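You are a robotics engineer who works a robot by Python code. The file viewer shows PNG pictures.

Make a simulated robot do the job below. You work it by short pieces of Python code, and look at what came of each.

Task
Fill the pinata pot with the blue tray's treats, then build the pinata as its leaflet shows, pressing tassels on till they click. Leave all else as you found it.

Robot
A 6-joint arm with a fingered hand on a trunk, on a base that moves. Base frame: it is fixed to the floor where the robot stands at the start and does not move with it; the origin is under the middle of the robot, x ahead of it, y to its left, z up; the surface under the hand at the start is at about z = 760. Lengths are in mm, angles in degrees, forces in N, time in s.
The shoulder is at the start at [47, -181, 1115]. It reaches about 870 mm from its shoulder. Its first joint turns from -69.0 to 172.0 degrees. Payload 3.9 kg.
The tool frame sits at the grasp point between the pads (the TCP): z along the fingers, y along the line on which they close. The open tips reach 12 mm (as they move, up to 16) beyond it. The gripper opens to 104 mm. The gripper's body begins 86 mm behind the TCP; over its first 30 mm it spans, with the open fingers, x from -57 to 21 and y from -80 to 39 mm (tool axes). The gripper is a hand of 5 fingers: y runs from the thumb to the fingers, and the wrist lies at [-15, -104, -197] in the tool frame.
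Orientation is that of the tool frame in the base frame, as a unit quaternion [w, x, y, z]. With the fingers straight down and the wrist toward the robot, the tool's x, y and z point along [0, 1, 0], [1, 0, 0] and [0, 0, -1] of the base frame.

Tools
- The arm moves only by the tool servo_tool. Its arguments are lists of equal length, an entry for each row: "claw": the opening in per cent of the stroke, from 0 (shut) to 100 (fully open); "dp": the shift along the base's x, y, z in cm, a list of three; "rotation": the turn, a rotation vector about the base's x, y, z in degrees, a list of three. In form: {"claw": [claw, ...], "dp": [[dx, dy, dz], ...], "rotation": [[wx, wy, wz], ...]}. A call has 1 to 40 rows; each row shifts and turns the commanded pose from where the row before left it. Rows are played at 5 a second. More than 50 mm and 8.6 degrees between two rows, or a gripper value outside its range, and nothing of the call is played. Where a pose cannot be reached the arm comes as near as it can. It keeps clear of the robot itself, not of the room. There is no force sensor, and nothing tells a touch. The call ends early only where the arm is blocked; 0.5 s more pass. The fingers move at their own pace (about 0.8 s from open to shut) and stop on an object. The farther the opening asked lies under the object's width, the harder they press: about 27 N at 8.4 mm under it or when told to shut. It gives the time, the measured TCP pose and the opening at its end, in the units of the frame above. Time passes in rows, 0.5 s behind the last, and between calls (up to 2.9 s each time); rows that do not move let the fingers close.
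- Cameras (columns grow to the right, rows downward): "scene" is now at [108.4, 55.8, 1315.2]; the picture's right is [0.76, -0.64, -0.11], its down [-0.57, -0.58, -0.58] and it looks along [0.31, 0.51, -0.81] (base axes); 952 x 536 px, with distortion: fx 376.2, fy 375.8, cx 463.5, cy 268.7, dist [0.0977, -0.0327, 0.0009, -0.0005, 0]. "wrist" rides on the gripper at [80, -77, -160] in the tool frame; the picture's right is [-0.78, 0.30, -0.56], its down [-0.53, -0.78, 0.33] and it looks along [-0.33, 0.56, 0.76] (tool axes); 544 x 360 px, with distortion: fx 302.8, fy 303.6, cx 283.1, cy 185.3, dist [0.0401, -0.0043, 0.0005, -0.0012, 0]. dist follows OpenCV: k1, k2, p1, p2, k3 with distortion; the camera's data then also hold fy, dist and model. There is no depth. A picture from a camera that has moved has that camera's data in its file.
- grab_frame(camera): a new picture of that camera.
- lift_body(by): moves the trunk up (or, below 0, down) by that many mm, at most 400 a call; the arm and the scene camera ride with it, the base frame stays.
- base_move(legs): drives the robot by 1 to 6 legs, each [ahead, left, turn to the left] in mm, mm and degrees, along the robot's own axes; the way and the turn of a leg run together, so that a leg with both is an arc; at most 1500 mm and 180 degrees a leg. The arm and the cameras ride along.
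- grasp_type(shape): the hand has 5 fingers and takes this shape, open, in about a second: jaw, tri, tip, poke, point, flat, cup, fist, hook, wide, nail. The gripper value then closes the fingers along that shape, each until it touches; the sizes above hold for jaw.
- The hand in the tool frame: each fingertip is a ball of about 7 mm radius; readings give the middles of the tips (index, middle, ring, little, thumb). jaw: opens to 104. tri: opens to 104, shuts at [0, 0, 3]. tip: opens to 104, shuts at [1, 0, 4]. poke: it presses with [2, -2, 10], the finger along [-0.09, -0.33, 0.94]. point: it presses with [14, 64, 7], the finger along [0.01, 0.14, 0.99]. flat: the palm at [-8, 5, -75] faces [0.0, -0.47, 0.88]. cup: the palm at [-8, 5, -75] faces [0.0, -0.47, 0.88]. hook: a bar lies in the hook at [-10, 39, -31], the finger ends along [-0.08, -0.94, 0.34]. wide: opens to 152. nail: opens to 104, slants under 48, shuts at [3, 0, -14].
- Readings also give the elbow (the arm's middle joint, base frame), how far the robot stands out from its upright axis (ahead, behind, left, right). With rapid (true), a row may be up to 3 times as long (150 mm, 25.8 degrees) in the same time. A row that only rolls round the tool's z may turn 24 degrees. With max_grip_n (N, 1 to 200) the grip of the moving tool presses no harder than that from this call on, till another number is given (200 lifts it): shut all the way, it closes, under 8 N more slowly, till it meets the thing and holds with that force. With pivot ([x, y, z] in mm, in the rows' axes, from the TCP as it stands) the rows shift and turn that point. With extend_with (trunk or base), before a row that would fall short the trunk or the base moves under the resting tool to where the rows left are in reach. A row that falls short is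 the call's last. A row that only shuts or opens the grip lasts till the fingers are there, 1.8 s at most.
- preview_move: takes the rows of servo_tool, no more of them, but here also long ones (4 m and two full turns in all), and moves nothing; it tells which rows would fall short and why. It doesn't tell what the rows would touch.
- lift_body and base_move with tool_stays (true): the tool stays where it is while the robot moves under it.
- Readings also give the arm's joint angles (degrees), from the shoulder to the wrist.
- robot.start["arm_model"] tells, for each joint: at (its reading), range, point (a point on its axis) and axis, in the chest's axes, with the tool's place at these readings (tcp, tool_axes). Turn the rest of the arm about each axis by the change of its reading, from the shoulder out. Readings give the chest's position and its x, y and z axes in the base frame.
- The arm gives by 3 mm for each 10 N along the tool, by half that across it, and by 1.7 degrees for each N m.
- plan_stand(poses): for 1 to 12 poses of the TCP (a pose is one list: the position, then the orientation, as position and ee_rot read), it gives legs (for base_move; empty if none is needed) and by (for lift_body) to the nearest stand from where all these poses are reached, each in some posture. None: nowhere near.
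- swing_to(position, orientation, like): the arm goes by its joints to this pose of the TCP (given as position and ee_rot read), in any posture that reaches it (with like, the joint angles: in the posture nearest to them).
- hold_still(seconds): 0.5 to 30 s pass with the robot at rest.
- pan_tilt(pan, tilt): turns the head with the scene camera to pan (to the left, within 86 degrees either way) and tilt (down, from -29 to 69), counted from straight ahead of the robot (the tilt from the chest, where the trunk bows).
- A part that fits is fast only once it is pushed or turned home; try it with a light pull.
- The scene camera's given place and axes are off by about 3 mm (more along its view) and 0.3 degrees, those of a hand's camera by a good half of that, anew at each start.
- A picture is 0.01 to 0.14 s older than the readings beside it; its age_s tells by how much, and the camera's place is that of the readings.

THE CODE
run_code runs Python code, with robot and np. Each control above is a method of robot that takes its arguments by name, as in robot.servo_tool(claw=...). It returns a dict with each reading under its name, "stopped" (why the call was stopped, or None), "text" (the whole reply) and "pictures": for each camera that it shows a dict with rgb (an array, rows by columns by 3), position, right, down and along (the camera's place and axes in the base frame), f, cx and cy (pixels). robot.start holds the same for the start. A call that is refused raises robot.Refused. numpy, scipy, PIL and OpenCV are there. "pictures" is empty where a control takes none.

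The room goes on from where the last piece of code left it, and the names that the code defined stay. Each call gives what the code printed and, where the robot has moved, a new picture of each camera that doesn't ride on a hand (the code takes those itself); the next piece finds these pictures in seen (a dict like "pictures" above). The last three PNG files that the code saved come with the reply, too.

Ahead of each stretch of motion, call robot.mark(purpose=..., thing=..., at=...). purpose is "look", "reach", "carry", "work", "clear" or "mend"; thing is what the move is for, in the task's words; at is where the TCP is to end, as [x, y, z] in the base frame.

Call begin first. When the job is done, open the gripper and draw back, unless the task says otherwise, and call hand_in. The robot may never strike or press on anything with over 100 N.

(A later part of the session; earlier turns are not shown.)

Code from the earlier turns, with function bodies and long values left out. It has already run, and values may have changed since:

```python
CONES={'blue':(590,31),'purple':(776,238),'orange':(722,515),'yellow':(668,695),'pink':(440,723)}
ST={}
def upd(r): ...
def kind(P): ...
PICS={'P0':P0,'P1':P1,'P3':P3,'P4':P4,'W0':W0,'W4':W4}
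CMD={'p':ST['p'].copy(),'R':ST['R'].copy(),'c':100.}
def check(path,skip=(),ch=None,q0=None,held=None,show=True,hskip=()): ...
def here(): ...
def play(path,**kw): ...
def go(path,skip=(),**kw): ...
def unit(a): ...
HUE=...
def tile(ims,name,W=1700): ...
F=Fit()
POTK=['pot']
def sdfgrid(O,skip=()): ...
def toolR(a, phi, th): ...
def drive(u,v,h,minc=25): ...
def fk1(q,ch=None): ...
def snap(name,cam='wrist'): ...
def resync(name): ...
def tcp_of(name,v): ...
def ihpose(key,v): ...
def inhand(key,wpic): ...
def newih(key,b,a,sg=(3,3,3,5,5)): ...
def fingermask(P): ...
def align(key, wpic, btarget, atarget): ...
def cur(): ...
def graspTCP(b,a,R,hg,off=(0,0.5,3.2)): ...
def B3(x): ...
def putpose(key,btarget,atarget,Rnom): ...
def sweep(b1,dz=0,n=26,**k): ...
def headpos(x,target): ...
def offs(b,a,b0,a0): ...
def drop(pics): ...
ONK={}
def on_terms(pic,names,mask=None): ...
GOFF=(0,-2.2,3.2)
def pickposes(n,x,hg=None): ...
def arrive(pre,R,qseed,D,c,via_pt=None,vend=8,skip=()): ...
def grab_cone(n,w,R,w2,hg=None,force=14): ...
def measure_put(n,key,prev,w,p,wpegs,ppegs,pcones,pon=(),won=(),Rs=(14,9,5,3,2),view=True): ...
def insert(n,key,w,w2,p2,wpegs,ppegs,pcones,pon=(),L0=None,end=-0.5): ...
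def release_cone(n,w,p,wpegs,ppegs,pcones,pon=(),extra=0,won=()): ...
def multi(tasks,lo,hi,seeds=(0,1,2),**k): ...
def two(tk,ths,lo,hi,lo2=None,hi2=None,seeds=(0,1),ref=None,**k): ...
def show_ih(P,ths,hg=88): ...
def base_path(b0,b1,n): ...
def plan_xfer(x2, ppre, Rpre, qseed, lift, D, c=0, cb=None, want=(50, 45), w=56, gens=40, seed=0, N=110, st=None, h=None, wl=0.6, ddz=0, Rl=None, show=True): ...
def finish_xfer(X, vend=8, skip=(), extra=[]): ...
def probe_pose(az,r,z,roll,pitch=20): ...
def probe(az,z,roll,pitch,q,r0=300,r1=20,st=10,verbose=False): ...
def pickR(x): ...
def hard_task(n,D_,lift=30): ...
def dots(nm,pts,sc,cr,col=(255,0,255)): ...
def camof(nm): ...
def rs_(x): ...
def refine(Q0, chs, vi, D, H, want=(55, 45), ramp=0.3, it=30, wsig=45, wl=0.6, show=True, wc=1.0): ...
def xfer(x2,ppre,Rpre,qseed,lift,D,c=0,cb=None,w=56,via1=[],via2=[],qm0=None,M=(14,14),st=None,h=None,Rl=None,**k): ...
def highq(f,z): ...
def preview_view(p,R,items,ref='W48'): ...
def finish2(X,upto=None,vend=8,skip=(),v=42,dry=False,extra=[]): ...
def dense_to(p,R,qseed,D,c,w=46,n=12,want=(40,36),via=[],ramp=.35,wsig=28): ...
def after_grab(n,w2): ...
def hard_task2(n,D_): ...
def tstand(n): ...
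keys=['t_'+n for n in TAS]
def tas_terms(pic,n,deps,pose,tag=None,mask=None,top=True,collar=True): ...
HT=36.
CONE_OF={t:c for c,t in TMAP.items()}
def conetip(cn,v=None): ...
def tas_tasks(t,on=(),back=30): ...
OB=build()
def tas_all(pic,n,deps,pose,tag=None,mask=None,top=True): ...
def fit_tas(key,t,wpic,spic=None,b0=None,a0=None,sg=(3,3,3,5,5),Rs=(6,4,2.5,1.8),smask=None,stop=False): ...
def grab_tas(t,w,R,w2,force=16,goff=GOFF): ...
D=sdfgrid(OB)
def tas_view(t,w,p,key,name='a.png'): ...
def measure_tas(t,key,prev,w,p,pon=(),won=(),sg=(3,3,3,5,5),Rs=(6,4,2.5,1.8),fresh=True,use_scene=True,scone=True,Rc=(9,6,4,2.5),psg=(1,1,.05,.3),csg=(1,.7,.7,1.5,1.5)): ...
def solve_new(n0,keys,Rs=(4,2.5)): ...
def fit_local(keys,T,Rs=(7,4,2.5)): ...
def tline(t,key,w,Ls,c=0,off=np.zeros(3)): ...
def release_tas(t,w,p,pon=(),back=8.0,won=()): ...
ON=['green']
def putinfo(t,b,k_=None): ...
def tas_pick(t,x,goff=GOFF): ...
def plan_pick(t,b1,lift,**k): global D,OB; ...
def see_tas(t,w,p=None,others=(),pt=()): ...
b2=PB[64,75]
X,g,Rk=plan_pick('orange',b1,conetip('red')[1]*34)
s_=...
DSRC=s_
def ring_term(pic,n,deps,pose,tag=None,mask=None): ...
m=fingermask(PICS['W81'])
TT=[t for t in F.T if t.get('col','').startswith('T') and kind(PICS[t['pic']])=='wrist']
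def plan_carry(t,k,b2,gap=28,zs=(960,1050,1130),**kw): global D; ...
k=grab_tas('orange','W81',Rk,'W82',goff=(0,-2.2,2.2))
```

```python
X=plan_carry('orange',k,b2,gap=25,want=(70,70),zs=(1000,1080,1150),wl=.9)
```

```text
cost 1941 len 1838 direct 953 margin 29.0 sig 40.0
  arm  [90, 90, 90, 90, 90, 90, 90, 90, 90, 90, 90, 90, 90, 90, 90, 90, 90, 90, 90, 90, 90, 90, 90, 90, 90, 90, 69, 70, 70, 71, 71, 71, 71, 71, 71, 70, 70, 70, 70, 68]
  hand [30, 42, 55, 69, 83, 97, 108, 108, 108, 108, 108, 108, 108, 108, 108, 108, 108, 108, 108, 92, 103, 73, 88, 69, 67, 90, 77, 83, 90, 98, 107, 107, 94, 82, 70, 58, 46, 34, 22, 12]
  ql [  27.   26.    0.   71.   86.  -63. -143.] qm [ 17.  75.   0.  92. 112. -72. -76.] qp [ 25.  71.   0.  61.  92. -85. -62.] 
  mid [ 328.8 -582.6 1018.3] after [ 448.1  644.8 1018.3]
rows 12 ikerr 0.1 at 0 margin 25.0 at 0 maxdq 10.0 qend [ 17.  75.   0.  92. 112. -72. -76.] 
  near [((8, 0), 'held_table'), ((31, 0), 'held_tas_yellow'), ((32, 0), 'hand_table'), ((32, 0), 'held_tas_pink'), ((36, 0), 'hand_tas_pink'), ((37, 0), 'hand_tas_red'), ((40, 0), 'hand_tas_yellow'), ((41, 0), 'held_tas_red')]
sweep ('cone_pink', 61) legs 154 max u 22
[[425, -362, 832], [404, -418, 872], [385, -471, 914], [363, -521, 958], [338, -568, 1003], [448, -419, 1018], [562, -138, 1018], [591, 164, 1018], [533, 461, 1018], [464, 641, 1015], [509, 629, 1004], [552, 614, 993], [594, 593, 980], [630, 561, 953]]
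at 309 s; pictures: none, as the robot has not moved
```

```python
robot.mark(purpose='carry',thing='orange tassel',at=X['ppre'].tolist())
go(X['p1']);snap('W83');snap('P59','scene');upd(robot.pan_tilt(pan=-52,tilt=43));drive(*b2[0][:3],minc=45);finish2(X)
snap('W84');snap('P60','scene');print(ST['r']['fingertips'])
measure_tas('orange','ih_W84',k,'W84','P60',['pink','yellow','orange','green'],[],Rc=(9,7,5,4,2.5),Rs=(9,6,4,2.5,1.8))
```

```text
rows 12 ikerr 0.1 at 0 margin 25.0 at 0 maxdq 10.0 qend [ 17.  75.   0.  92. 112. -72. -76.] 
  near [((8, 0), 'held_table'), ((31, 0), 'held_tas_yellow'), ((32, 0), 'hand_table'), ((32, 0), 'held_tas_pink'), ((36, 0), 'hand_tas_pink'), ((37, 0), 'hand_tas_red'), ((40, 0), 'hand_tas_yellow'), ((41, 0), 'held_tas_red')]
t 312.2 p [ 326.6 -580.7 1019.8] err [-2.2  1.9  1.5] [0.1 0.1 0.4] w 15.8 q [ 15.  77.   0.  94. 114. -70. -76.] stopped None
sweep ('cone_pink', 59) legs 154 max u 22
base [-17.5 188.2  89.9] uv [ 24.6 187.4] p [ 446.6  647.5 1019.7] stopped None t 317.7 out [502.0, 298.0, 284.0, 621.0]
rows 10 ikerr 0.1 at 5 margin 32.0 at 9 maxdq 5.0 qend [ 20.  74.   0.  63.  96. -83. -61.] 
  near [((12, 9), 'held_cone_blue'), ((38, 9), 'hand_cone_blue')]
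t 321.0 p [630.7 561.6 953.8] err [0.5 1.  0.7] [-0.1 -0.   0.4] w 15.8 q [ 18.  75.   0.  65.  98. -82. -61.] stopped None
[[10.0, 10.3, 4.3], [-9.0, 14.8, 2.7], [-25.2, -5.0, -65.8], [-37.3, -5.8, -71.1], [0.3, -19.2, 2.6]]
ih_W84 base [31.6 -5.8 19.8] tilt 62.4 3.8 axis at pads [-0.2 -3.4  3.2] sd [0.37, 0.35, 0.75, 0.56, 0.71]
W84 [0.28, -0.43, -0.41, -0.04, 0.02, -0.02] +- [0.43, 0.43, 0.42, 0.08, 0.08, 0.09]
P60 [-0.17, -0.1, 0.12, -0.01, 0.01, 0.0] +- [0.45, 0.47, 0.49, 0.04, 0.04, 0.08]
pot_W84 [437.59, 379.56, 829.6, 222.14] +- [0.36, 0.23, 0.05, 0.08]
on_blue1 [1.98, 0.18, -1.36, 0.05, -0.24] +- [0.47, 0.33, 0.53, 0.17, 0.46]
   in hand [31.6 -5.8 19.9] 62.3 3.8 sd [0.36, 0.35, 0.73, 0.58, 0.73] tip [592.4 519.3 924.8]
along 26.3 side -2.4 vert -1.1 | tilt side -0.2 vert 2.7
at 321 s; pictures: scene, a.png
```

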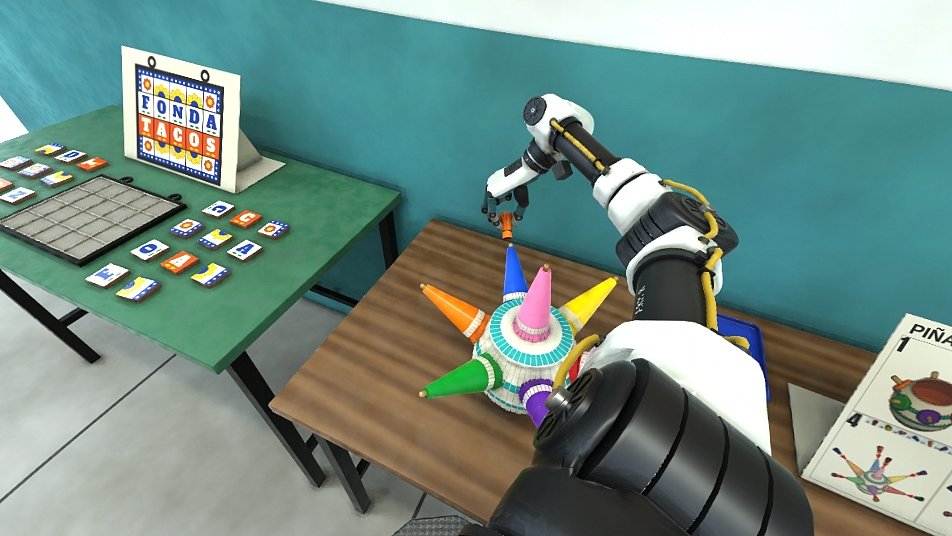

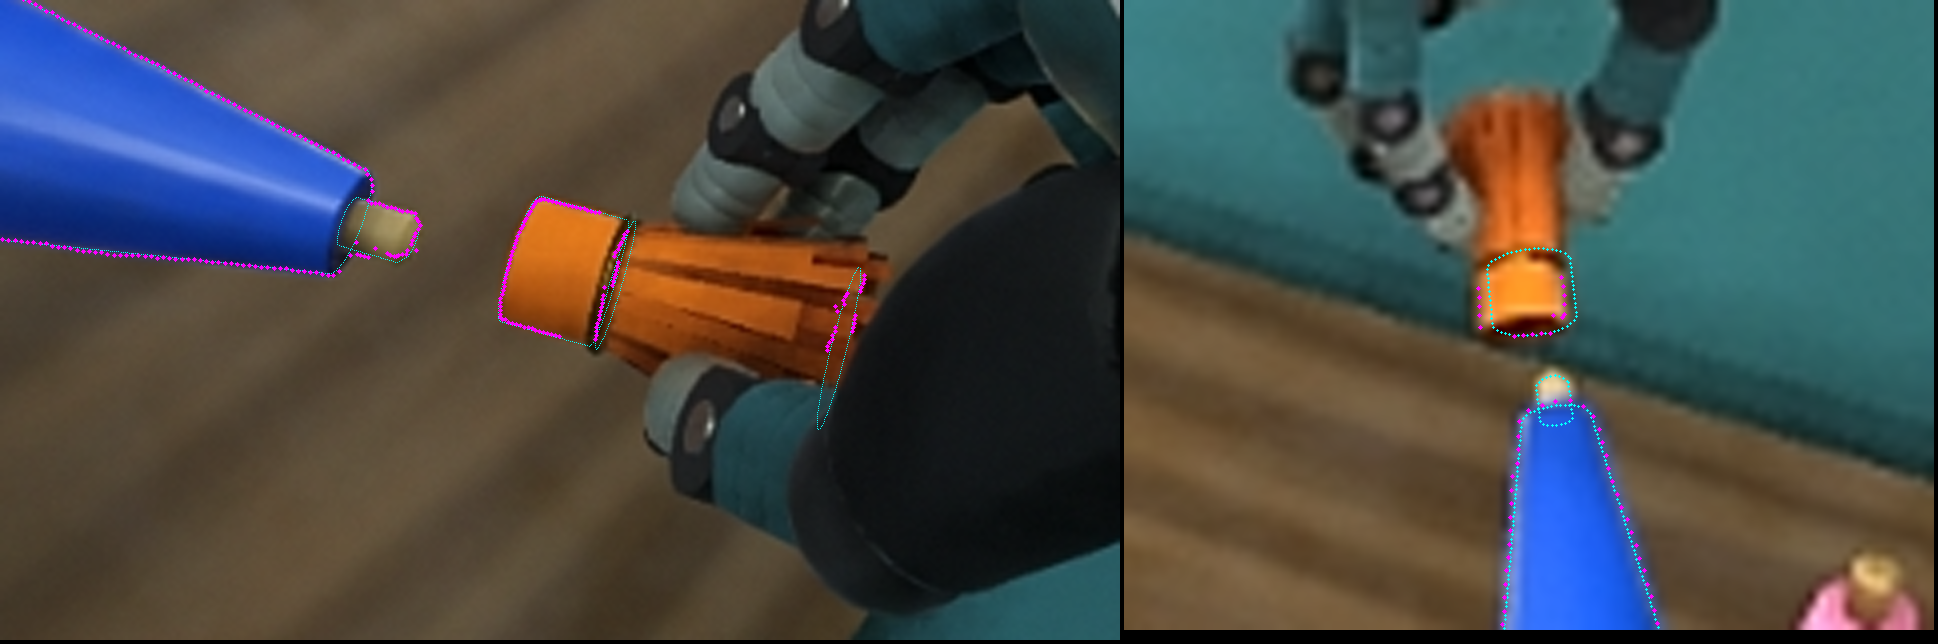

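```python
F.T=[t for t in F.T if not(t['pic'] in('W84','W82') and t['tag']=='held_top')]
T=[t for t in F.T if t['pic'] in('W84','P60')];free=['ih_W84','W84','P60',POTK[0],ONK['blue']]
def rep(T):
    for t in T:
        if t['E'] is not None and t['tag'].startswith(('held','on_blue')): r=F.res(t,F.v);print('   ',t['pic'],t['tag'],t['col'],len(r),'mean %.2f sd %.2f'%(r.mean(),r.std()))
rep(T)
for cs in (3,2,1.2): F.detect(2.5,T);F.solve(4,free,T,cs=cs)
rep(T);F.show(*free);b,a=ihpose('ih_W84',F.v);print(b,np.degrees(np.arctan2(-a[0],-a[2])).round(1),np.degrees(np.arcsin(a[1])).round(1),'axis at pads',b+a*((np.array([0,0,3.2])-b)@a))
print(offs(*inhand('ih_W84','W84')(F.v),*conetip('blue')));tas_view('orange','W84','P60','ih_W84')
```

```text
W84 on_blue blue 229 mean -0.18 sd 0.23
    W84 on_blue blue 8 mean -0.05 sd 0.48
    W84 on_blue wood 36 mean 0.34 sd 0.78
    W84 on_blue blue 58 mean 0.43 sd 0.31
    P60 on_blue blue 66 mean -0.25 sd 0.17
    W84 held Torange 65 mean 0.39 sd 0.16
    W84 held_ring Torange 28 mean -0.19 sd 0.51
    P60 held Torange 17 mean 0.15 sd 1.05
    W84 on_blue blue 228 mean -0.14 sd 0.26
    W84 on_blue blue 11 mean -0.81 sd 0.99
    W84 on_blue wood 38 mean 0.45 sd 0.81
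    W84 on_blue blue 58 mean 0.47 sd 0.27
    P60 on_blue blue 67 mean -0.22 sd 0.23
    P60 on_blue wood 4 mean -0.67 sd 1.04
    W84 held Torange 65 mean 0.02 sd 0.16
    W84 held_ring Torange 29 mean -0.29 sd 0.35
    P60 held Torange 19 mean 0.20 sd 1.01
ih_W84 [29.97, -4.13, 24.21, -0.17, 5.05] +- [0.38, 0.36, 0.84, 0.8, 1.45]
W84 [0.31, -0.53, -0.48, -0.06, 0.04, -0.0] +- [0.43, 0.42, 0.41, 0.08, 0.08, 0.08]
P60 [-0.22, -0.11, 0.17, -0.02, -0.0, -0.01] +- [0.45, 0.46, 0.48, 0.04, 0.04, 0.08]
pot_W84 [437.72, 379.52, 829.6, 222.14] +- [0.35, 0.22, 0.05, 0.08]
on_blue1 [2.05, -0.01, -1.57, 0.11, 0.36] +- [0.46, 0.31, 0.51, 0.15, 0.4]
[30.  -4.1 24.2] 60.1 4.2 axis at pads [-1.7 -1.4  6. ]
along 25.8 side -3.7 vert -7.1 | tilt side -0.9 vert 4.2
at 321 s; pictures: a.png
```

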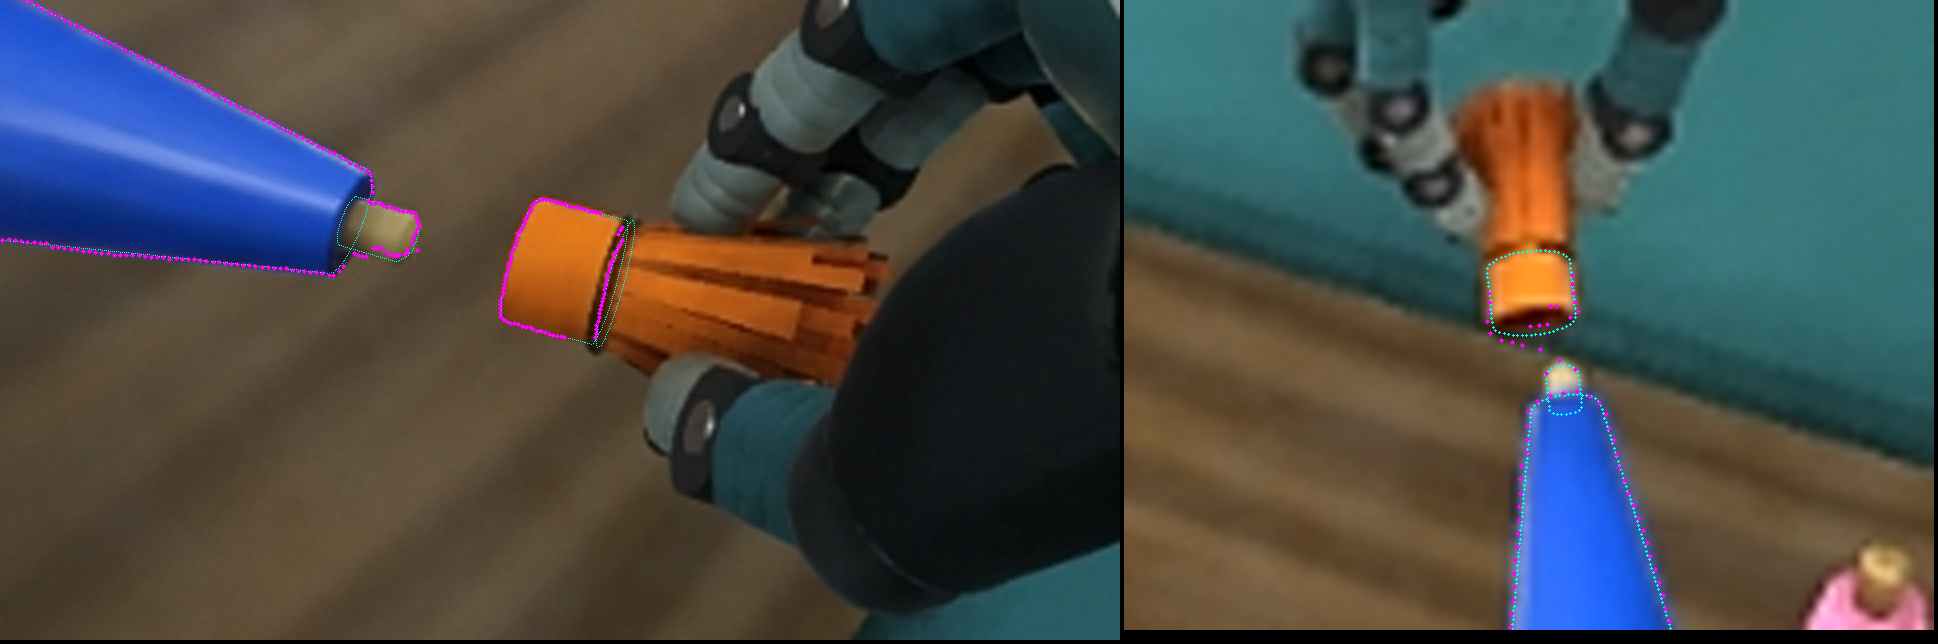

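```python
HUE['Torange']=(25,14,.7)
def fit_tas(key,t,wpic,spic=None,b0=None,a0=None,sg=(3,3,3,5,5),Rs=(6,4,2.5,1.8),smask=None,stop=False):
    newih(key,b0,a0,sg);n1=len(F.T);tas_all(wpic,t,[key],inhand(key,wpic),'held',mask=fingermask(PICS[wpic]),top=False)
    if spic: tas_terms(spic,t,[key,wpic],inhand(key,wpic),'held',mask=smask,top=stop)
    fit_local([key],F.T[n1:],Rs);b,a=ihpose(key,F.v);print(key,'base',b,'tilt',np.degrees(np.arctan2(-a[0],-a[2])).round(1),np.degrees(np.arcsin(a[1])).round(1),'axis at pads',b+a*((np.array([0,0,3.2])-b)@a),'sd',F.sd(key).round(2).tolist())
def rep(w,p):
    print('   res',[(t['pic'],t['tag'],t['col'],len(t['E']['s']),round(float(F.res(t,F.v).mean()),2),round(float(F.res(t,F.v).std()),2)) for t in F.T if t['pic'] in(w,p) and t['E'] is not None and t['tag'].startswith('held')])
fit_tas('ih_W83','orange','W83',None,*ihpose('ih_W84',F.v),sg=(5,5,5,6,6))
resync('W84');go(tline('orange','ih_W84','W84',[22,18,15.5,15]),('cone_blue',))
snap('W85');snap('P61','scene');print(ST['r']['fingertips'])
measure_tas('orange','ih_W85','ih_W84','W85','P61',['pink','yellow','orange','green'],[],fresh=False,Rc=(4,2.5),Rs=(4,2.5,1.8),sg=(3,3,3,4,4));rep('W85','P61')
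```

```text
ih_W83 base [31.  -5.3 22.9] tilt 61.3 5.1 axis at pads [-1.3 -2.   5.2] sd [0.72, 0.95, 2.35, 0.81, 1.75]
true tcp [630.1 561.7 954.4] cmd [630.2 560.6 953.1] [-0.1  0.1  0.4]
rows 4 ikerr 0.0 at 3 margin 23.0 at 0 maxdq 11.0 qend [ 24.  72.   0.  60.  95. -88. -60.] 
  near []
t 321.9 p [625.2 551.1 952.5] err [ 0.4  0.  -1.4] [-0.1 -0.2 -0.4] w 15.8 q [ 20.  74.   0.  63.  98. -86. -59.] stopped None
[[10.0, 10.3, 4.3], [-9.0, 14.8, 2.7], [-25.2, -5.0, -65.8], [-37.3, -5.8, -71.1], [0.3, -19.2, 2.6]]
ih_W85 base [30.6 -4.8 22.8] tilt 57.5 3.0 axis at pads [-0.2 -2.9  3.2] sd [0.38, 0.33, 0.73, 0.81, 1.39]
W85 [0.27, -0.42, 0.4, -0.04, -0.04, 0.09] +- [0.3, 0.28, 0.33, 0.08, 0.07, 0.06]
P61 [-0.31, -0.16, 0.19, -0.0, -0.01, 0.02] +- [0.4, 0.45, 0.45, 0.04, 0.03, 0.04]
pot_W84 [437.72, 379.52, 829.6, 222.14] +- 
on_blue1 [2.05, -0.01, -1.57, 0.11, 0.36] +- 
   in hand [30.6 -4.8 22.9] 57.5 3.1 sd [0.39, 0.36, 0.8, 0.84, 1.4] tip [592.3 519.  925.8]
along 15.1 side -0.2 vert -0.1 | tilt side 1.1 vert 2.9
   res [('W85', 'held', 'Torange', 65, 0.06, 0.15), ('W85', 'held_ring', 'Torange', 30, -0.09, 0.52), ('P61', 'held', 'Torange', 19, 0.05, 0.53)]
at 322 s; pictures: scene, a.png
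```

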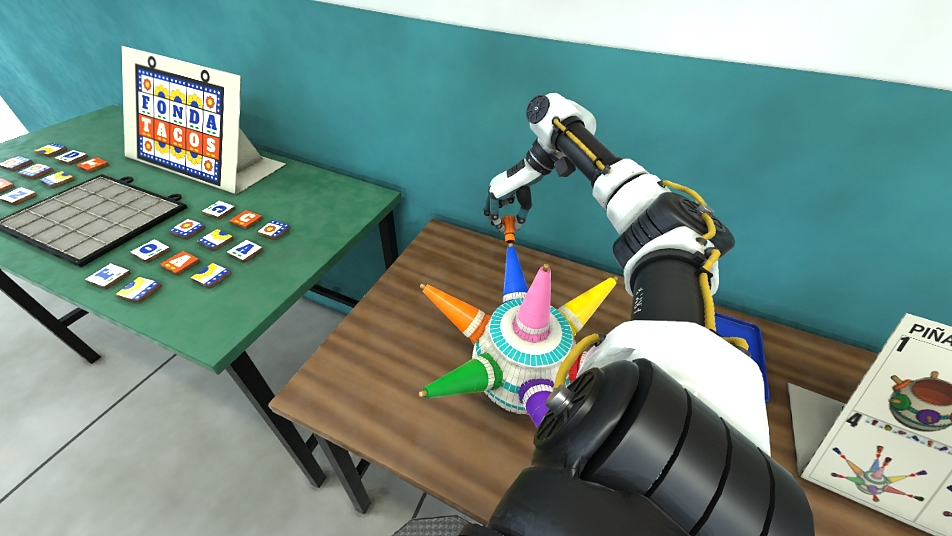

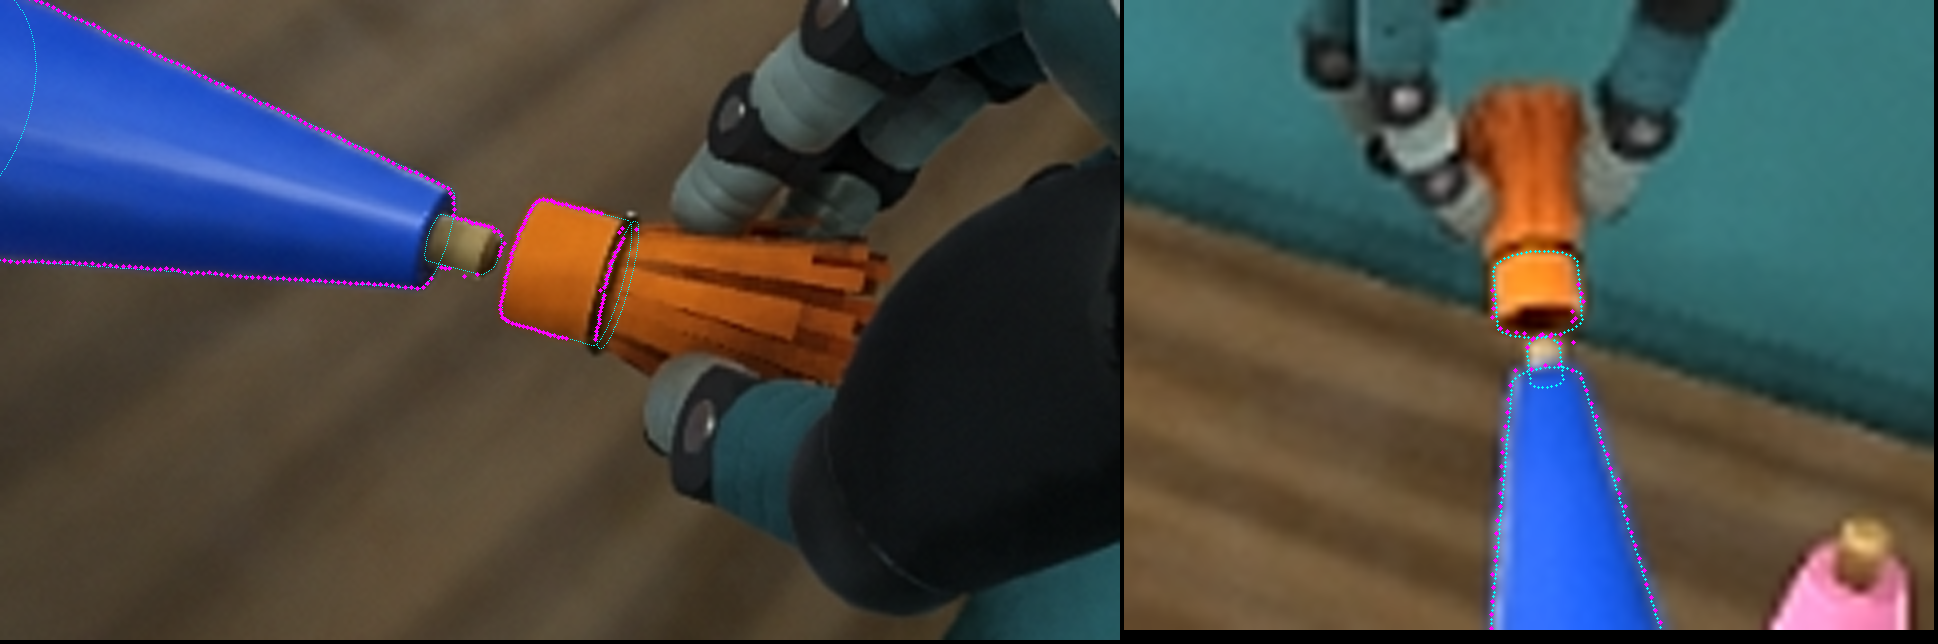

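```python
def tline2(t,key,w,Ls,rot=.5,off=np.zeros(3)):
    s0,a=conetip(CONE_OF[t]);p,R=tcp_of(w,F.v);b,ai=ihpose(key,F.v);at=unit(R@ai*(1-rot)+a*rot)
    return [(*align(key,w,s0+a*L+off,at),0) for L in Ls]
def press_tas(t,key,w,w2,p2,pon,end=-4.,rot=.5,won=(),**kw):
    resync(w);cn=CONE_OF[t];s0,a=conetip(cn);L0=(inhand(key,w)(F.v)[0]-s0)@a
    pth=tline2(t,key,w,[L for L in (18,15,12.5,10.5,8.5,6,3,0,-2.5) if L<L0-1 and L>end]+[end],rot)
    robot.mark(purpose='work',thing=t+' tassel',at=pth[-1][0].tolist());go(pth,('cone_'+cn,))
    snap(w2);snap(p2,'scene');print(ST['r']['fingertips'],'err along',((ST['p']-CMD['p'])@a).round(1))
    measure_tas(t,'ih_'+w2,key,w2,p2,pon,won,Rc=(6,4,2.5),Rs=(7,5,4,2.5,1.8),**kw);rep(w2,p2)
press_tas('orange','ih_W85','W85','W86','P62',['pink','yellow','orange','green'],end=-4.5,rot=.3)
```

```text
true tcp [624.9 551.9 952.5] cmd [624.8 551.1 953.9] [-0.  -0.3 -0.3]
rows 8 ikerr 0.0 at 0 margin 26.0 at 0 maxdq 5.0 qend [ 11.  78.   0.  66. 106. -80. -59.] 
  near []
t 323.8 p [613.9 541.9 944.8] err [2.  1.7 1.1] [ 0.3 -0.  -0.2] w 15.0 q [  7.  81.   0.  68. 110. -77. -59.] stopped None
[[8.5, 9.7, 4.5], [-9.0, 14.7, 4.0], [-25.2, -5.0, -65.8], [-37.3, -5.8, -71.1], [-1.2, -18.9, 2.5]] err along 2.8
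ih_W86 base [28.  -4.5 22.9] tilt 58.8 4.1 axis at pads [-1.4 -2.   5.2] sd [0.43, 0.45, 1.09, 0.85, 1.57]
W86 [0.11, -0.21, 0.13, -0.02, -0.02, -0.0] +- [0.48, 0.42, 0.47, 0.08, 0.08, 0.09]
P62 [-0.18, -0.08, 0.13, -0.01, 0.01, 0.01] +- [0.45, 0.47, 0.49, 0.05, 0.04, 0.08]
pot_W86 [437.65, 379.44, 829.6, 222.18] +- [0.37, 0.23, 0.05, 0.09]
on_blue2 [2.62, 0.18, -1.44, -0.03, 0.22] +- [0.57, 0.31, 0.54, 0.16, 0.41]
   in hand [28.  -4.5 22.9] 58.9 4.2 sd [0.45, 0.48, 1.16, 0.88, 1.61] tip [592.5 519.5 925.9]
along 0.1 side -0.1 vert -1.4 | tilt side 0.3 vert 0.9
   res [('W86', 'held', 'Torange', 64, -0.03, 0.17), ('W86', 'held_ring', 'Torange', 30, -0.0, 0.5), ('P62', 'held', 'Torange', 4, 0.12, 0.08)]
at 324 s; pictures: scene, a.png
```

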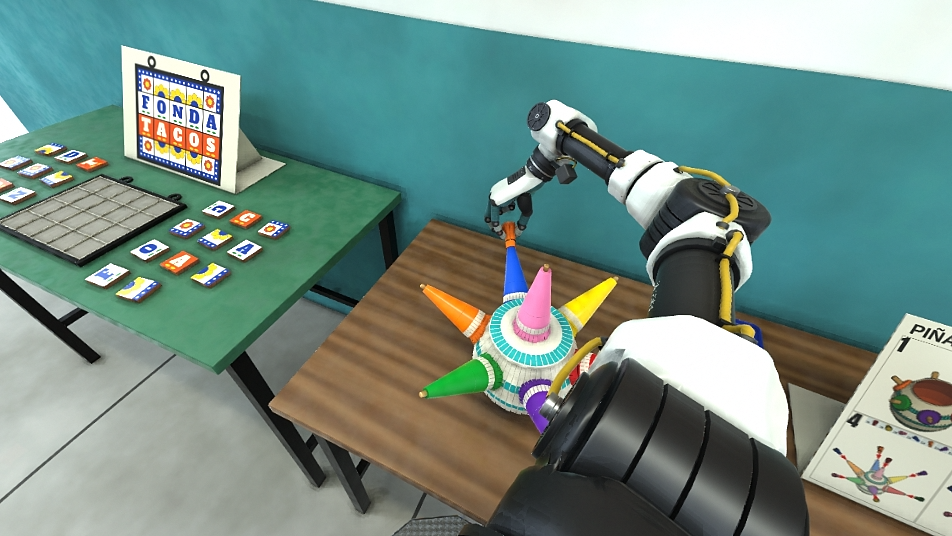

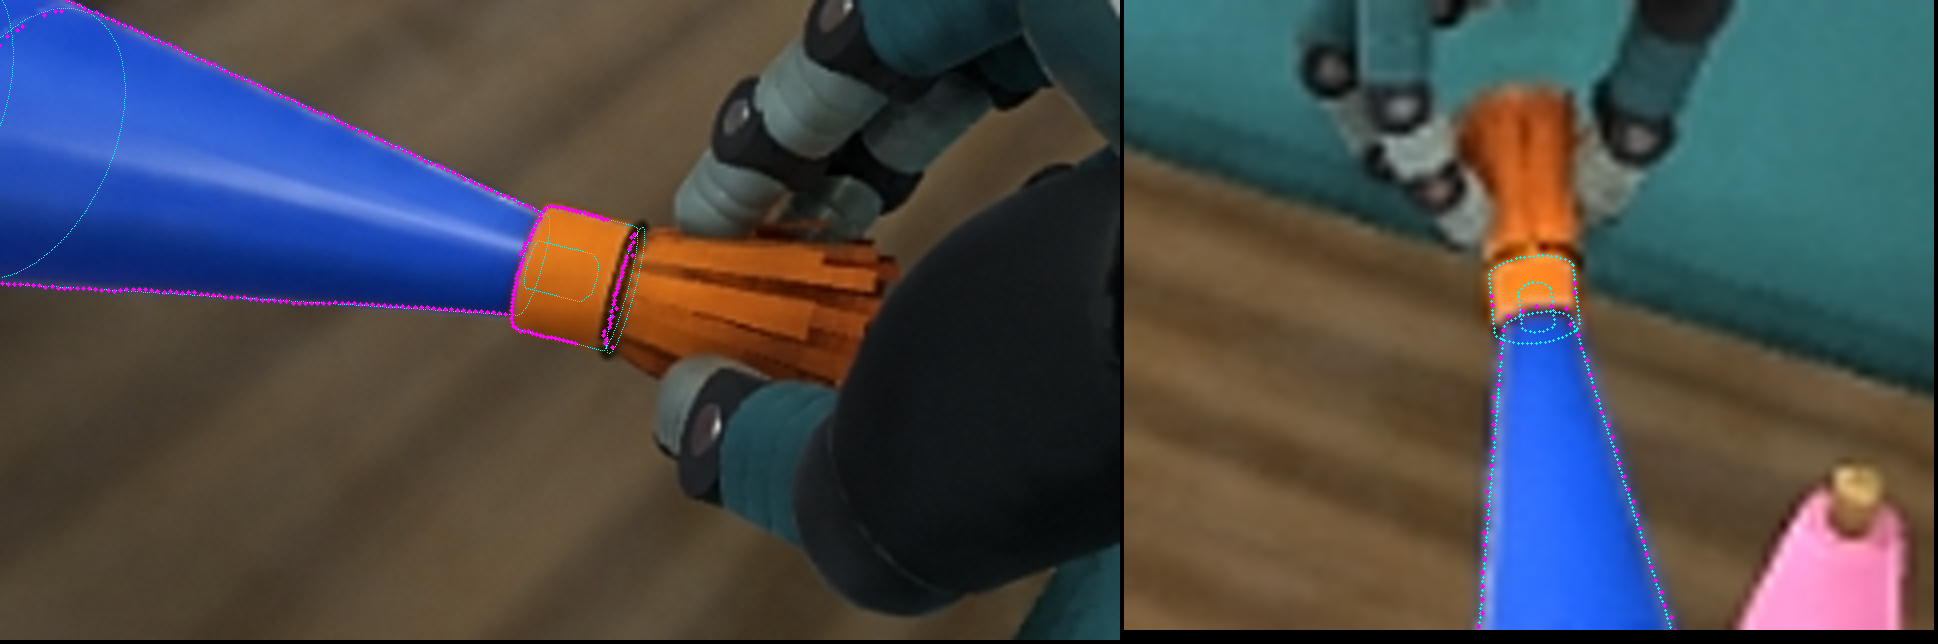

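```python
h=here();s0,a=conetip('blue');print(h[0],a)
play([(h[0]+a*5,h[1],0),(h[0]+a*9.5,h[1],0)]);snap('W87');snap('P63','scene')
measure_tas('orange','ih_W87','ih_W86','W87','P63',['pink','yellow','orange','green'],[],Rc=(7,5,4,2.5),csg=(5,.7,.7,1.5,1.5),psg=(.3,.3,.05,.1))
rep('W87','P63')
```

```text
[611.9 540.2 943.7] [0.7 0.6 0.4]
t 324.5 p [618.4 546.2 946.8] err [ 0.1  0.2 -1. ] [ 0.2  0.2 -0.2] w 14.8 q [ 15.  77.   0.  65. 103. -83. -59.] stopped None
ih_W87 base [29.5 -4.8 24.2] tilt 58.3 2.1 axis at pads [-1.4 -3.5  5.1] sd [0.43, 0.46, 1.12, 0.83, 1.58]
W87 [0.14, 0.0, 0.03, -0.0, -0.01, 0.01] +- [0.5, 0.42, 0.48, 0.08, 0.08, 0.09]
P63 [-0.21, -0.01, 0.01, -0.01, 0.01, 0.03] +- [0.44, 0.46, 0.47, 0.04, 0.04, 0.06]
pot_W87 [437.6, 379.58, 829.6, 222.17] +- [0.24, 0.18, 0.05, 0.07]
on_blue3 [6.75, -0.39, -1.41, 0.45, -0.44] +- [0.69, 0.32, 0.54, 0.16, 0.44]
   in hand [29.7 -5.1 23.5] 58.1 2.1 sd [0.62, 0.78, 1.94, 0.86, 1.67] tip [595.9 522.2 926.4]
along 0.7 side 0.1 vert -0.5 | tilt side 1.7 vert 2.3
   res [('W87', 'held', 'Torange', 64, -0.03, 0.17), ('W87', 'held_ring', 'Torange', 30, 0.06, 0.54)]
at 324 s; pictures: scene, a.png
```

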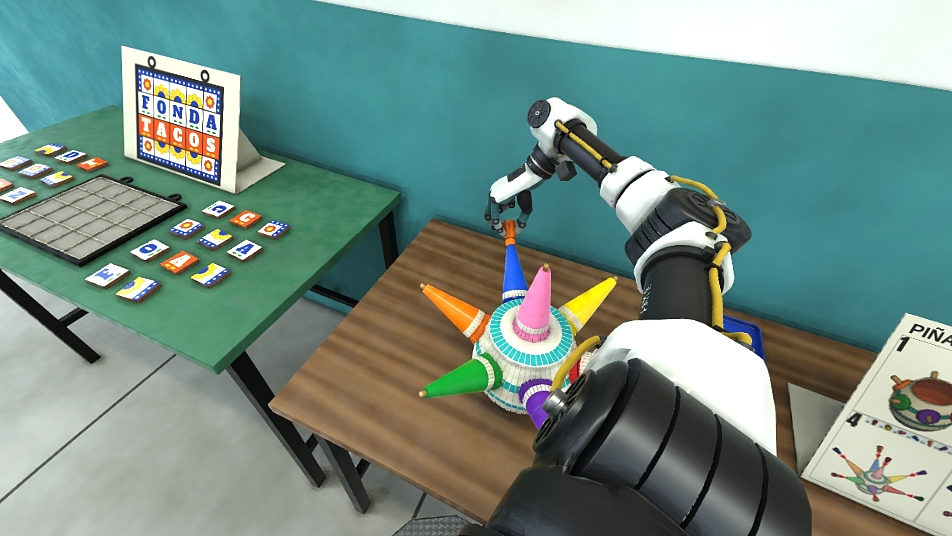

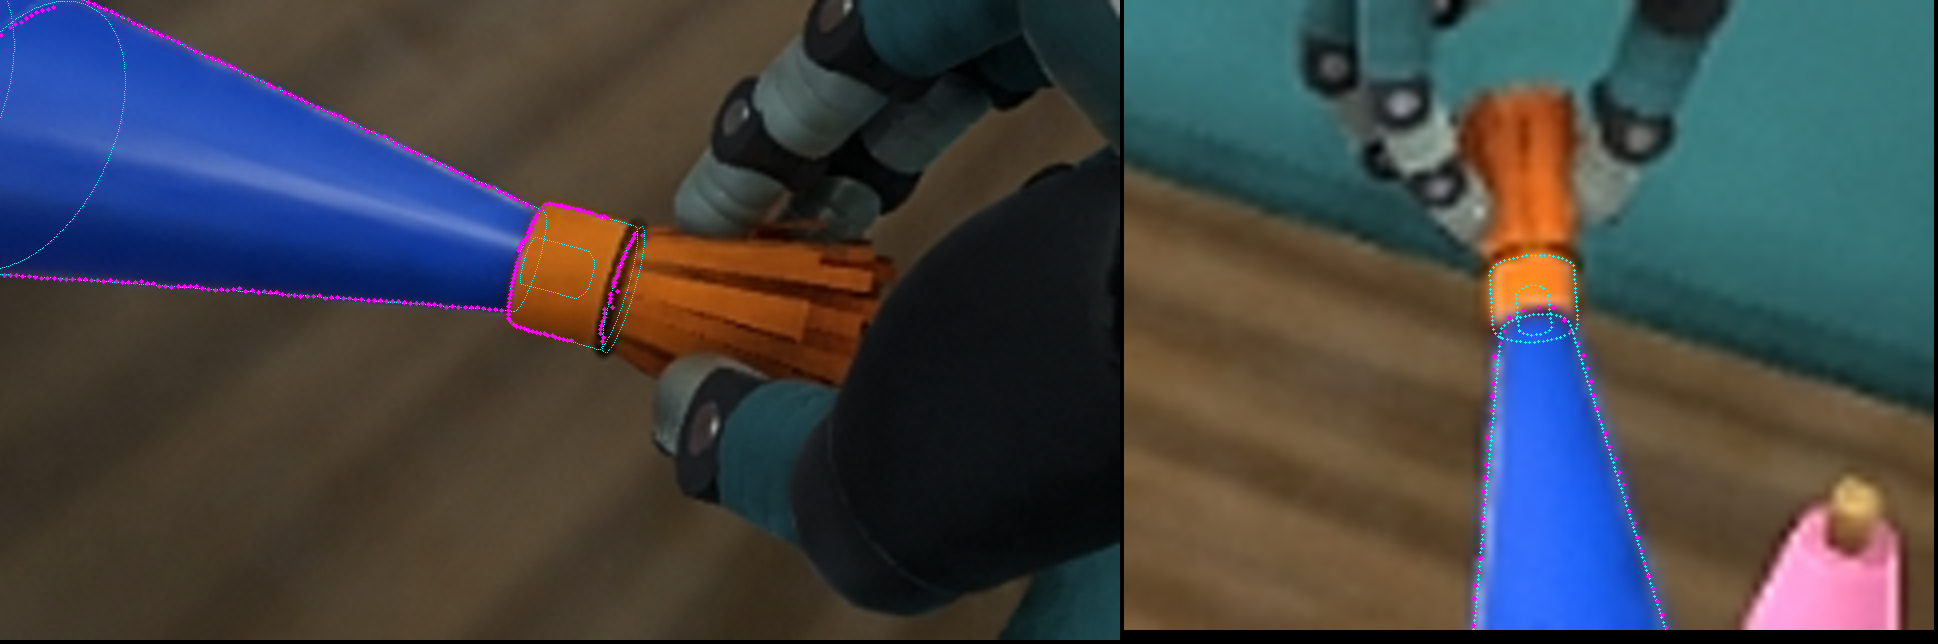

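```python
import inspect
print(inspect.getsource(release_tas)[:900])
release_tas('orange','W88','P64',['pink','yellow','orange','green'],back=8.5)
ON.append('orange')
```

```text
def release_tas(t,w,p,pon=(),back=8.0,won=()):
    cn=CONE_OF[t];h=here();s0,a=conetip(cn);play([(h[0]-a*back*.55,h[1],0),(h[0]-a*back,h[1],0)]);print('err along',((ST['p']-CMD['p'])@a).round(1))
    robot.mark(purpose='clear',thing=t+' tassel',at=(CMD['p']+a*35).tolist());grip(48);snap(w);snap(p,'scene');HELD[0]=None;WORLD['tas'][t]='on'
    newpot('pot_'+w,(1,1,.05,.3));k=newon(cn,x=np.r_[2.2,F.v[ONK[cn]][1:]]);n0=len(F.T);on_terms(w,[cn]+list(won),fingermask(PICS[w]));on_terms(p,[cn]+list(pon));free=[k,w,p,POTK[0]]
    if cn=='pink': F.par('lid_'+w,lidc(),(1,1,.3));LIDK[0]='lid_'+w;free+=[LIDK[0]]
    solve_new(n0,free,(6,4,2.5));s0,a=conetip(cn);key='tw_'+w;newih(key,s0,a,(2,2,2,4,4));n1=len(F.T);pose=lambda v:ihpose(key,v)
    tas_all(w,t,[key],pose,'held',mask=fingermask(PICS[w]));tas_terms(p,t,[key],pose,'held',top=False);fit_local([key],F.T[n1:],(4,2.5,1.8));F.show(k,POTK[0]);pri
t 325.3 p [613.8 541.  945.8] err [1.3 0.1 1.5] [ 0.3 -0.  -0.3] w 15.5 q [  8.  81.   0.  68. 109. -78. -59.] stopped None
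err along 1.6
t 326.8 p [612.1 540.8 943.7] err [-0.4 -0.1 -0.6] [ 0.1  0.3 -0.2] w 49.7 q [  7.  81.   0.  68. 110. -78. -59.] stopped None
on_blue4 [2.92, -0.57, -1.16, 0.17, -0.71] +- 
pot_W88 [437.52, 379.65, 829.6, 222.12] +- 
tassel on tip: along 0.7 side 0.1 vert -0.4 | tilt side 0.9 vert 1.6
at 327 s; pictures: scene, a.png
```

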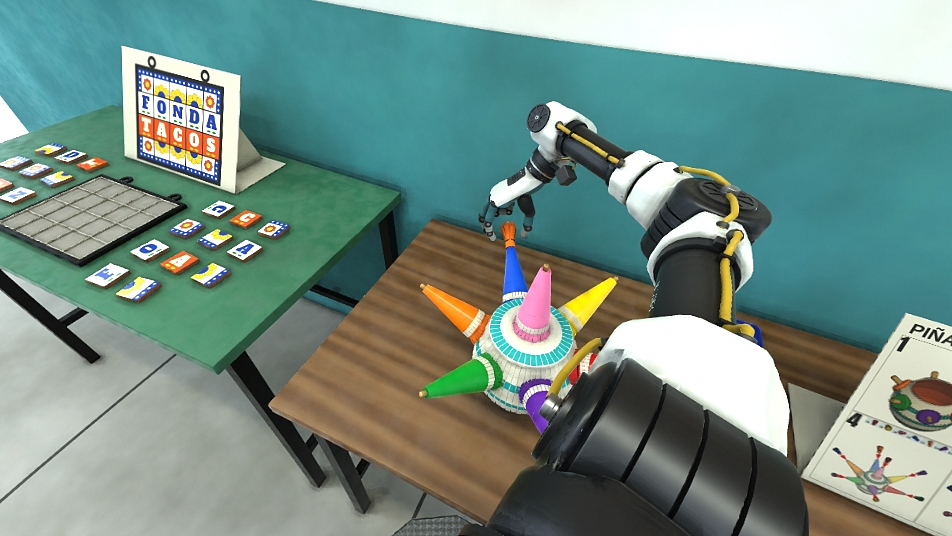

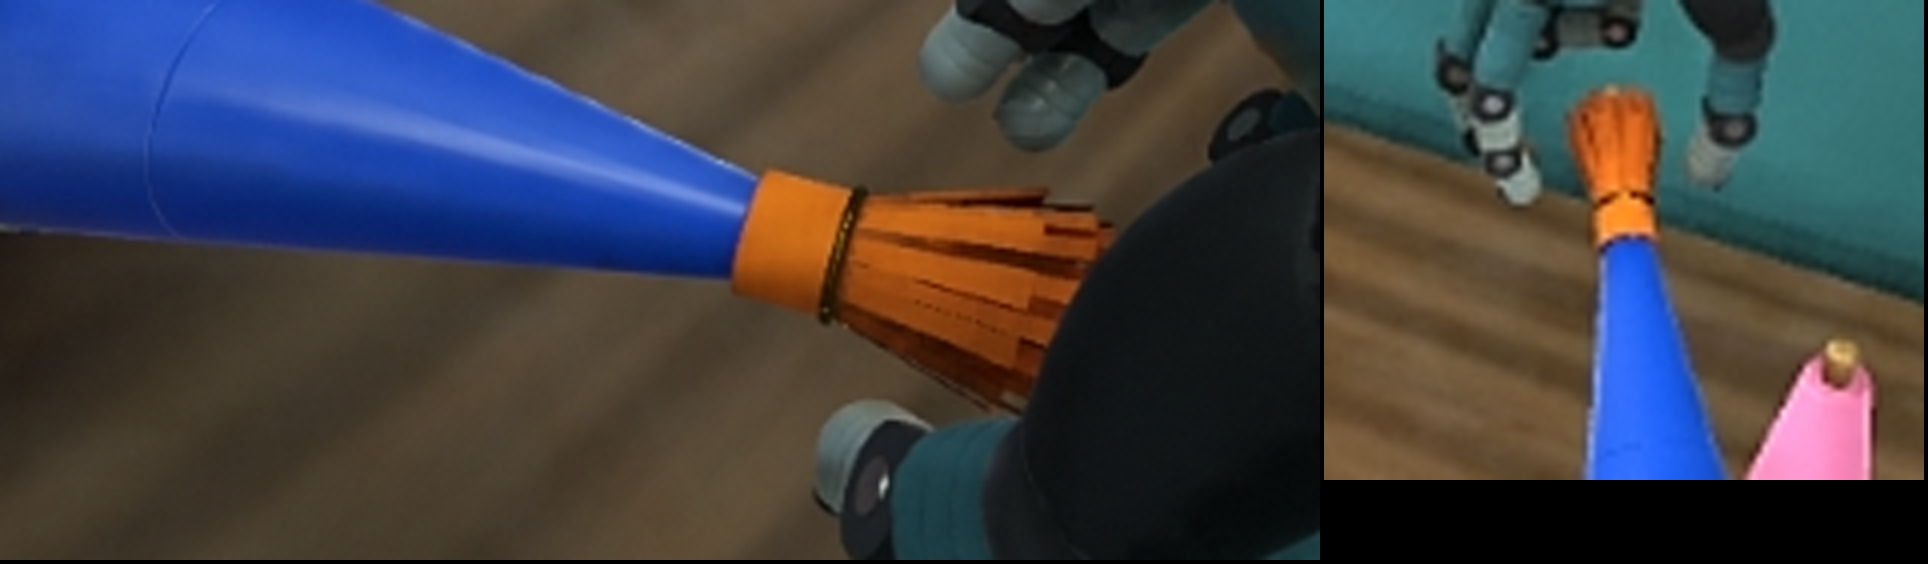

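```python
for n in ('lo','hi','lo2','hi2','GOFF','TMAP','ON','dz'):
    print(n,globals().get(n))
print(cur())
for cn in CONES: print(cn,conetip(cn)[0].round(1),conetip(cn)[1].round(3))
```

```text
lo None
hi None
lo2 None
hi2 None
GOFF (0, -2.2, 3.2)
TMAP {'pink': 'red', 'blue': 'orange', 'yellow': 'purple', 'red': 'green', 'purple': 'yellow', 'green': 'pink', 'orange': 'blue'}
ON ['green', 'orange']
dz 109.75369458128088
[ 24.6 187.4  89.9 110. ]
blue [592.9 520.5 924.5] [0.7 0.6 0.4]
purple [282.  239.8 925. ] [-0.7 -0.6  0.4]
orange [393.9 583.5 926.2] [-0.2  0.9  0.4]
yellow [636.3 316.  925.6] [ 0.9 -0.3  0.4]
pink [ 436.6  381.2 1067.6] [0. 0. 1.]
green [239.4 443.4 926.3] [-0.9  0.3  0.4]
red [482.9 175.5 924.1] [ 0.2 -0.9  0.4]
at 327 s; pictures: none, as the robot has not moved
```

```python
import time
t0=time.time();PUT={}
for t in ('purple','blue'):
    tk=tas_tasks(t,ON,back=30)
    for th in (20,30,45):
        print('==',t,th)
        b=multi([tk[1]],[-520,-500,20,110,th,0,-180],[24,800,125,110,th,0,180],seeds=(0,1),ref=(np.array([0,-500,80,110.]),ST['q']),wq=0.0,wd=0.004)
        putinfo(t,b);PUT[t,th]=b
print(time.time()-t0)
```

```text
== purple 20
  alts [([24, -27, 81, 110, 20, 0, 77], np.float64(17.1))]
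x [24.0, -23.0, 81.0, 110.0, 20.0, 0.0, 76.0] score 17.2
     q [15, 69, 0, 56, 107, -76, -1] margin,arm,hand (25.0, 71.0, 29.0)
     q [30, 65, 0, 43, 96, -85, -6] margin,arm,hand (17.0, 47.0, 54.0)
   vis [84, 47, 38, 27] pan -53 tilt 40 dist 796 angle between views 18
== purple 30
  alts [([24, -70, 77, 110, 30, 0, 98], np.float64(28.3))]
x [24.0, -67.0, 78.0, 110.0, 30.0, 0.0, 90.0] score 28.3
     q [22, 61, 0, 63, 95, -71, -8] margin,arm,hand (34.0, 90.0, 29.0)
     q [31, 60, 0, 53, 91, -78, -14] margin,arm,hand (27.0, 72.0, 53.0)
   vis [83, 45, 37, 28] pan -46 tilt 40 dist 806 angle between views 11
== purple 45
  alts [([24, -231, 84, 110, 45, 0, 109], np.float64(29.3))]
x [24.0, -224.0, 81.0, 110.0, 45.0, 0.0, 110.0] score 29.3
     q [35, 44, 0, 62, 73, -60, -22] margin,arm,hand (42.0, 90.0, 28.0)
     q [40, 46, 0, 55, 74, -62, -27] margin,arm,hand (35.0, 90.0, 51.0)
   vis [81, 44, 35, 26] pan -37 tilt 37 dist 859 angle between views 1
== blue 20
  alts [([-313, 555, 81, 110, 20, 0, -46], np.float64(25.8))]
x [-321.0, 596.0, 78.0, 110.0, 20.0, 0.0, -42.0] score 25.8
     q [21, 50, 0, 51, -11, -80, -33] margin,arm,hand (35.0, 90.0, 29.0)
     q [27, 47, 0, 48, -16, -81, -35] margin,arm,hand (34.0, 90.0, 54.0)
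   vis [51, 35, 26, 15] pan -74 tilt 34 dist 915 angle between views 42
== blue 30
  alts [([-297, 509, 78, 110, 30, 0, -42], np.float64(26.2))]
x [-300.0, 525.0, 78.0, 110.0, 30.0, 0.0, -43.0] score 26.2
     q [24, 40, 0, 52, -28, -80, -34] margin,arm,hand (35.0, 75.0, 29.0)
     q [30, 37, 0, 49, -32, -80, -36] margin,arm,hand (35.0, 81.0, 53.0)
   vis [59, 37, 28, 17] pan -68 tilt 35 dist 892 angle between views 48
== blue 45
  alts [([-307, 392, 84, 110, 45, 0, -13], np.float64(26.6))]
x [-271.0, 384.0, 81.0, 110.0, 45.0, 0.0, -24.0] score 26.7
     q [29, 31, 0, 57, -30, -81, -57] margin,arm,hand (34.0, 90.0, 28.0)
     q [35, 29, 0, 51, -34, -80, -57] margin,arm,hand (35.0, 90.0, 51.0)
   vis [69, 41, 32, 21] pan -61 tilt 36 dist 873 angle between views 36
60.30101180076599
at 327 s; pictures: none, as the robot has not moved
```

```python
def viewang(t,x):
    s0,a=conetip(CONE_OF[t]);R=toolR(a,x[6],x[4]);p=graspTCP(s0+a*15,a,R,HT,GOFF);o=headpos(x,s0);d=s0-o
    wc=p+R@np.array([80,-77,-160]);pr=lambda v:unit(v-a*(v@a));return np.degrees(np.arccos(abs(pr(d)@pr(s0-wc))))
t0=time.time()
t='purple';tk=tas_tasks(t,ON,back=30)
for th in (30,38):
    print('==',t,th)
    b=multi([tk[1]],[-520,-500,20,110,th,0,-180],[24,800,125,110,th,0,180],seeds=(0,1,2),ref=(np.array([0,-500,80,110.]),ST['q']),wq=0.0,wd=0.004,pen=lambda x:0.3*max(0,32-viewang(t,x)))
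    putinfo(t,b);PUT[t,th,'v']=b
print(time.time()-t0)
```

```text
== purple 30
  alts [([24, -22, 77, 110, 30, 0, 73], np.float64(23.8)), ([24, -37, 78, 110, 30, 0, 78], np.float64(23.7))]
x [24.0, -34.0, 78.0, 110.0, 30.0, 0.0, 76.0] score 23.9
     q [25, 60, 0, 63, 85, -81, 4] margin,arm,hand (32.0, 90.0, 29.0)
     q [35, 58, 0, 53, 80, -86, -2] margin,arm,hand (26.0, 67.0, 53.0)
   vis [83, 45, 37, 27] pan -48 tilt 40 dist 799 angle between views 23
== purple 38
  alts [([24, -50, 81, 110, 38, 0, 72], np.float64(27.5)), ([23, -47, 80, 110, 38, 0, 71], np.float64(27.5))]
x [24.0, -106.0, 82.0, 110.0, 38.0, 0.0, 73.0] score 27.9
     q [34, 53, 0, 62, 66, -85, 8] margin,arm,hand (30.0, 90.0, 29.0)
     q [41, 53, 0, 52, 63, -87, 1] margin,arm,hand (27.0, 85.0, 52.0)
   vis [82, 44, 36, 26] pan -47 tilt 39 dist 817 angle between views 31
30.600127935409546
at 327 s; pictures: none, as the robot has not moved
```

```python
t='purple';b2=PUT[t,38,'v'];t0=time.time()
b1=multi([tk[0]],[-300,-1000,55,110,38,-180,0],[24,-300,110,110,38,180,0],seeds=(0,1,2),ref=(b2[0][:4],b2[2][1][0]),wq=0.06,wd=0.008)
print(time.time()-t0)
s0,a=conetip('blue');print(ST['R'][:,2],a)
```

```text
alts [([-300, -326, 63, 110, 38, 19, 0], np.float64(20.7)), ([-283, -636, 78, 110, 38, 125, 0], np.float64(17.2))]
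x [-299.0, -300.0, 61.0, 110.0, 38.0, 17.0, 0.0] score 21.0
     q [17, 21, 0, 70, -30, -79, 28] margin,arm,hand (27.0, 90.0, 22.0)
     q [18, 23, 0, 80, -27, -89, 21] margin,arm,hand (26.0, 90.0, 53.0)
12.083003759384155
[-0.  -0.1 -1. ] [0.7 0.6 0.4]
at 327 s; pictures: none, as the robot has not moved
```

```python
t0=time.time();C1={}
for nm,L,H in (('A',[-400,-900,72,110,38,-60,0],[24,0,90,110,38,70,0]),('B',[-400,-1000,72,110,38,70,0],[24,0,90,110,38,180,0]),('C',[-400,-1000,72,110,38,-180,0],[24,0,90,110,38,-60,0])):
    print(nm);C1[nm]=multi([tk[0]],L,H,seeds=(0,1),ref=(b2[0][:4],b2[2][1][0]),wq=0.04,wd=0.008)
print(time.time()-t0)
```

```text
A
  alts [([-400, -183, 74, 110, 38, 4, 0], np.float64(24.3))]
x [-400.0, -170.0, 72.0, 110.0, 38.0, 5.0, 0.0] score 24.4
     q [12, 47, 0, 47, -6, -69, 41] margin,arm,hand (33.0, 90.0, 27.0)
     q [6, 55, 0, 62, 4, -80, 40] margin,arm,hand (35.0, 90.0, 56.0)
B
  alts [([-308, -593, 76, 110, 38, 124, 0], np.float64(18.3))]
x [-282.0, -559.0, 73.0, 110.0, 38.0, 125.0, 0.0] score 18.4
     q [5, 40, 0, 86, 56, -46, -74] margin,arm,hand (38.0, 90.0, 19.0)
     q [5, 47, 0, 95, 56, -51, -64] margin,arm,hand (43.0, 90.0, 56.0)
C
  alts [([-65, -448, 78, 110, 38, -129, 0], np.float64(2.0))]
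x [-30.0, -460.0, 78.0, 110.0, 38.0, -129.0, 0.0] score 2.2
     q [-9, 55, 0, 99, 104, -102, -154] margin,arm,hand (13.0, 33.0, 7.0)
     q [-12, 71, 0, 106, 119, -94, -151] margin,arm,hand (21.0, 68.0, 41.0)
25.191752672195435
at 327 s; pictures: none, as the robot has not moved
```

```python
b1=C1['A'];X,g,Rk=plan_pick(t,b1,[0,0,45])
```

```text
cost 1081 len 1003 direct 784 margin 26.0 sig 25.0
  arm  [85, 88, 90, 90, 90, 90, 90, 90, 87, 81, 75, 68, 61, 54, 73, 90, 90, 90, 90, 90, 90, 90, 90, 90, 90, 90, 90, 90, 90, 90, 90, 90, 90, 90, 90, 90, 90, 90, 90, 90]
  hand [28, 31, 33, 36, 39, 42, 44, 45, 45, 46, 46, 47, 47, 48, 45, 45, 76, 89, 74, 72, 70, 47, 42, 48, 83, 111, 111, 111, 111, 111, 111, 111, 111, 111, 108, 91, 74, 57, 41, 26]
  ql [ 12.  83.   0.  68. 109. -82. -56.] qm [ 30.  70.   0.  76.  72. -89. -27.] qp [ 17.  50.   0.  56.  -4. -78.  38.] 
  mid [ 618.3  591.9 1013.2] after [ 376.8  -65.9 1013.2]
rows 8 ikerr 0.1 at 5 margin 26.0 at 7 maxdq 10.0 qend [ 30.  70.   0.  76.  72. -89. -27.] 
  near [((5, 0), 'hand_tas_orange'), ((30, 0), 'hand_cone_blue')]
sweep ('tas_orange', 32) legs 150 max u 25
[[613, 541, 989], [617, 552, 1002], [619, 563, 1011], [620, 575, 1013], [619, 588, 1013], [595, 486, 1013], [550, 330, 1013], [494, 178, 1013], [427, 30, 1013], [388, -74, 1001], [417, -101, 963], [438, -135, 926], [453, -174, 889], [460, -217, 854]]
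at 327 s; pictures: none, as the robot has not moved
```

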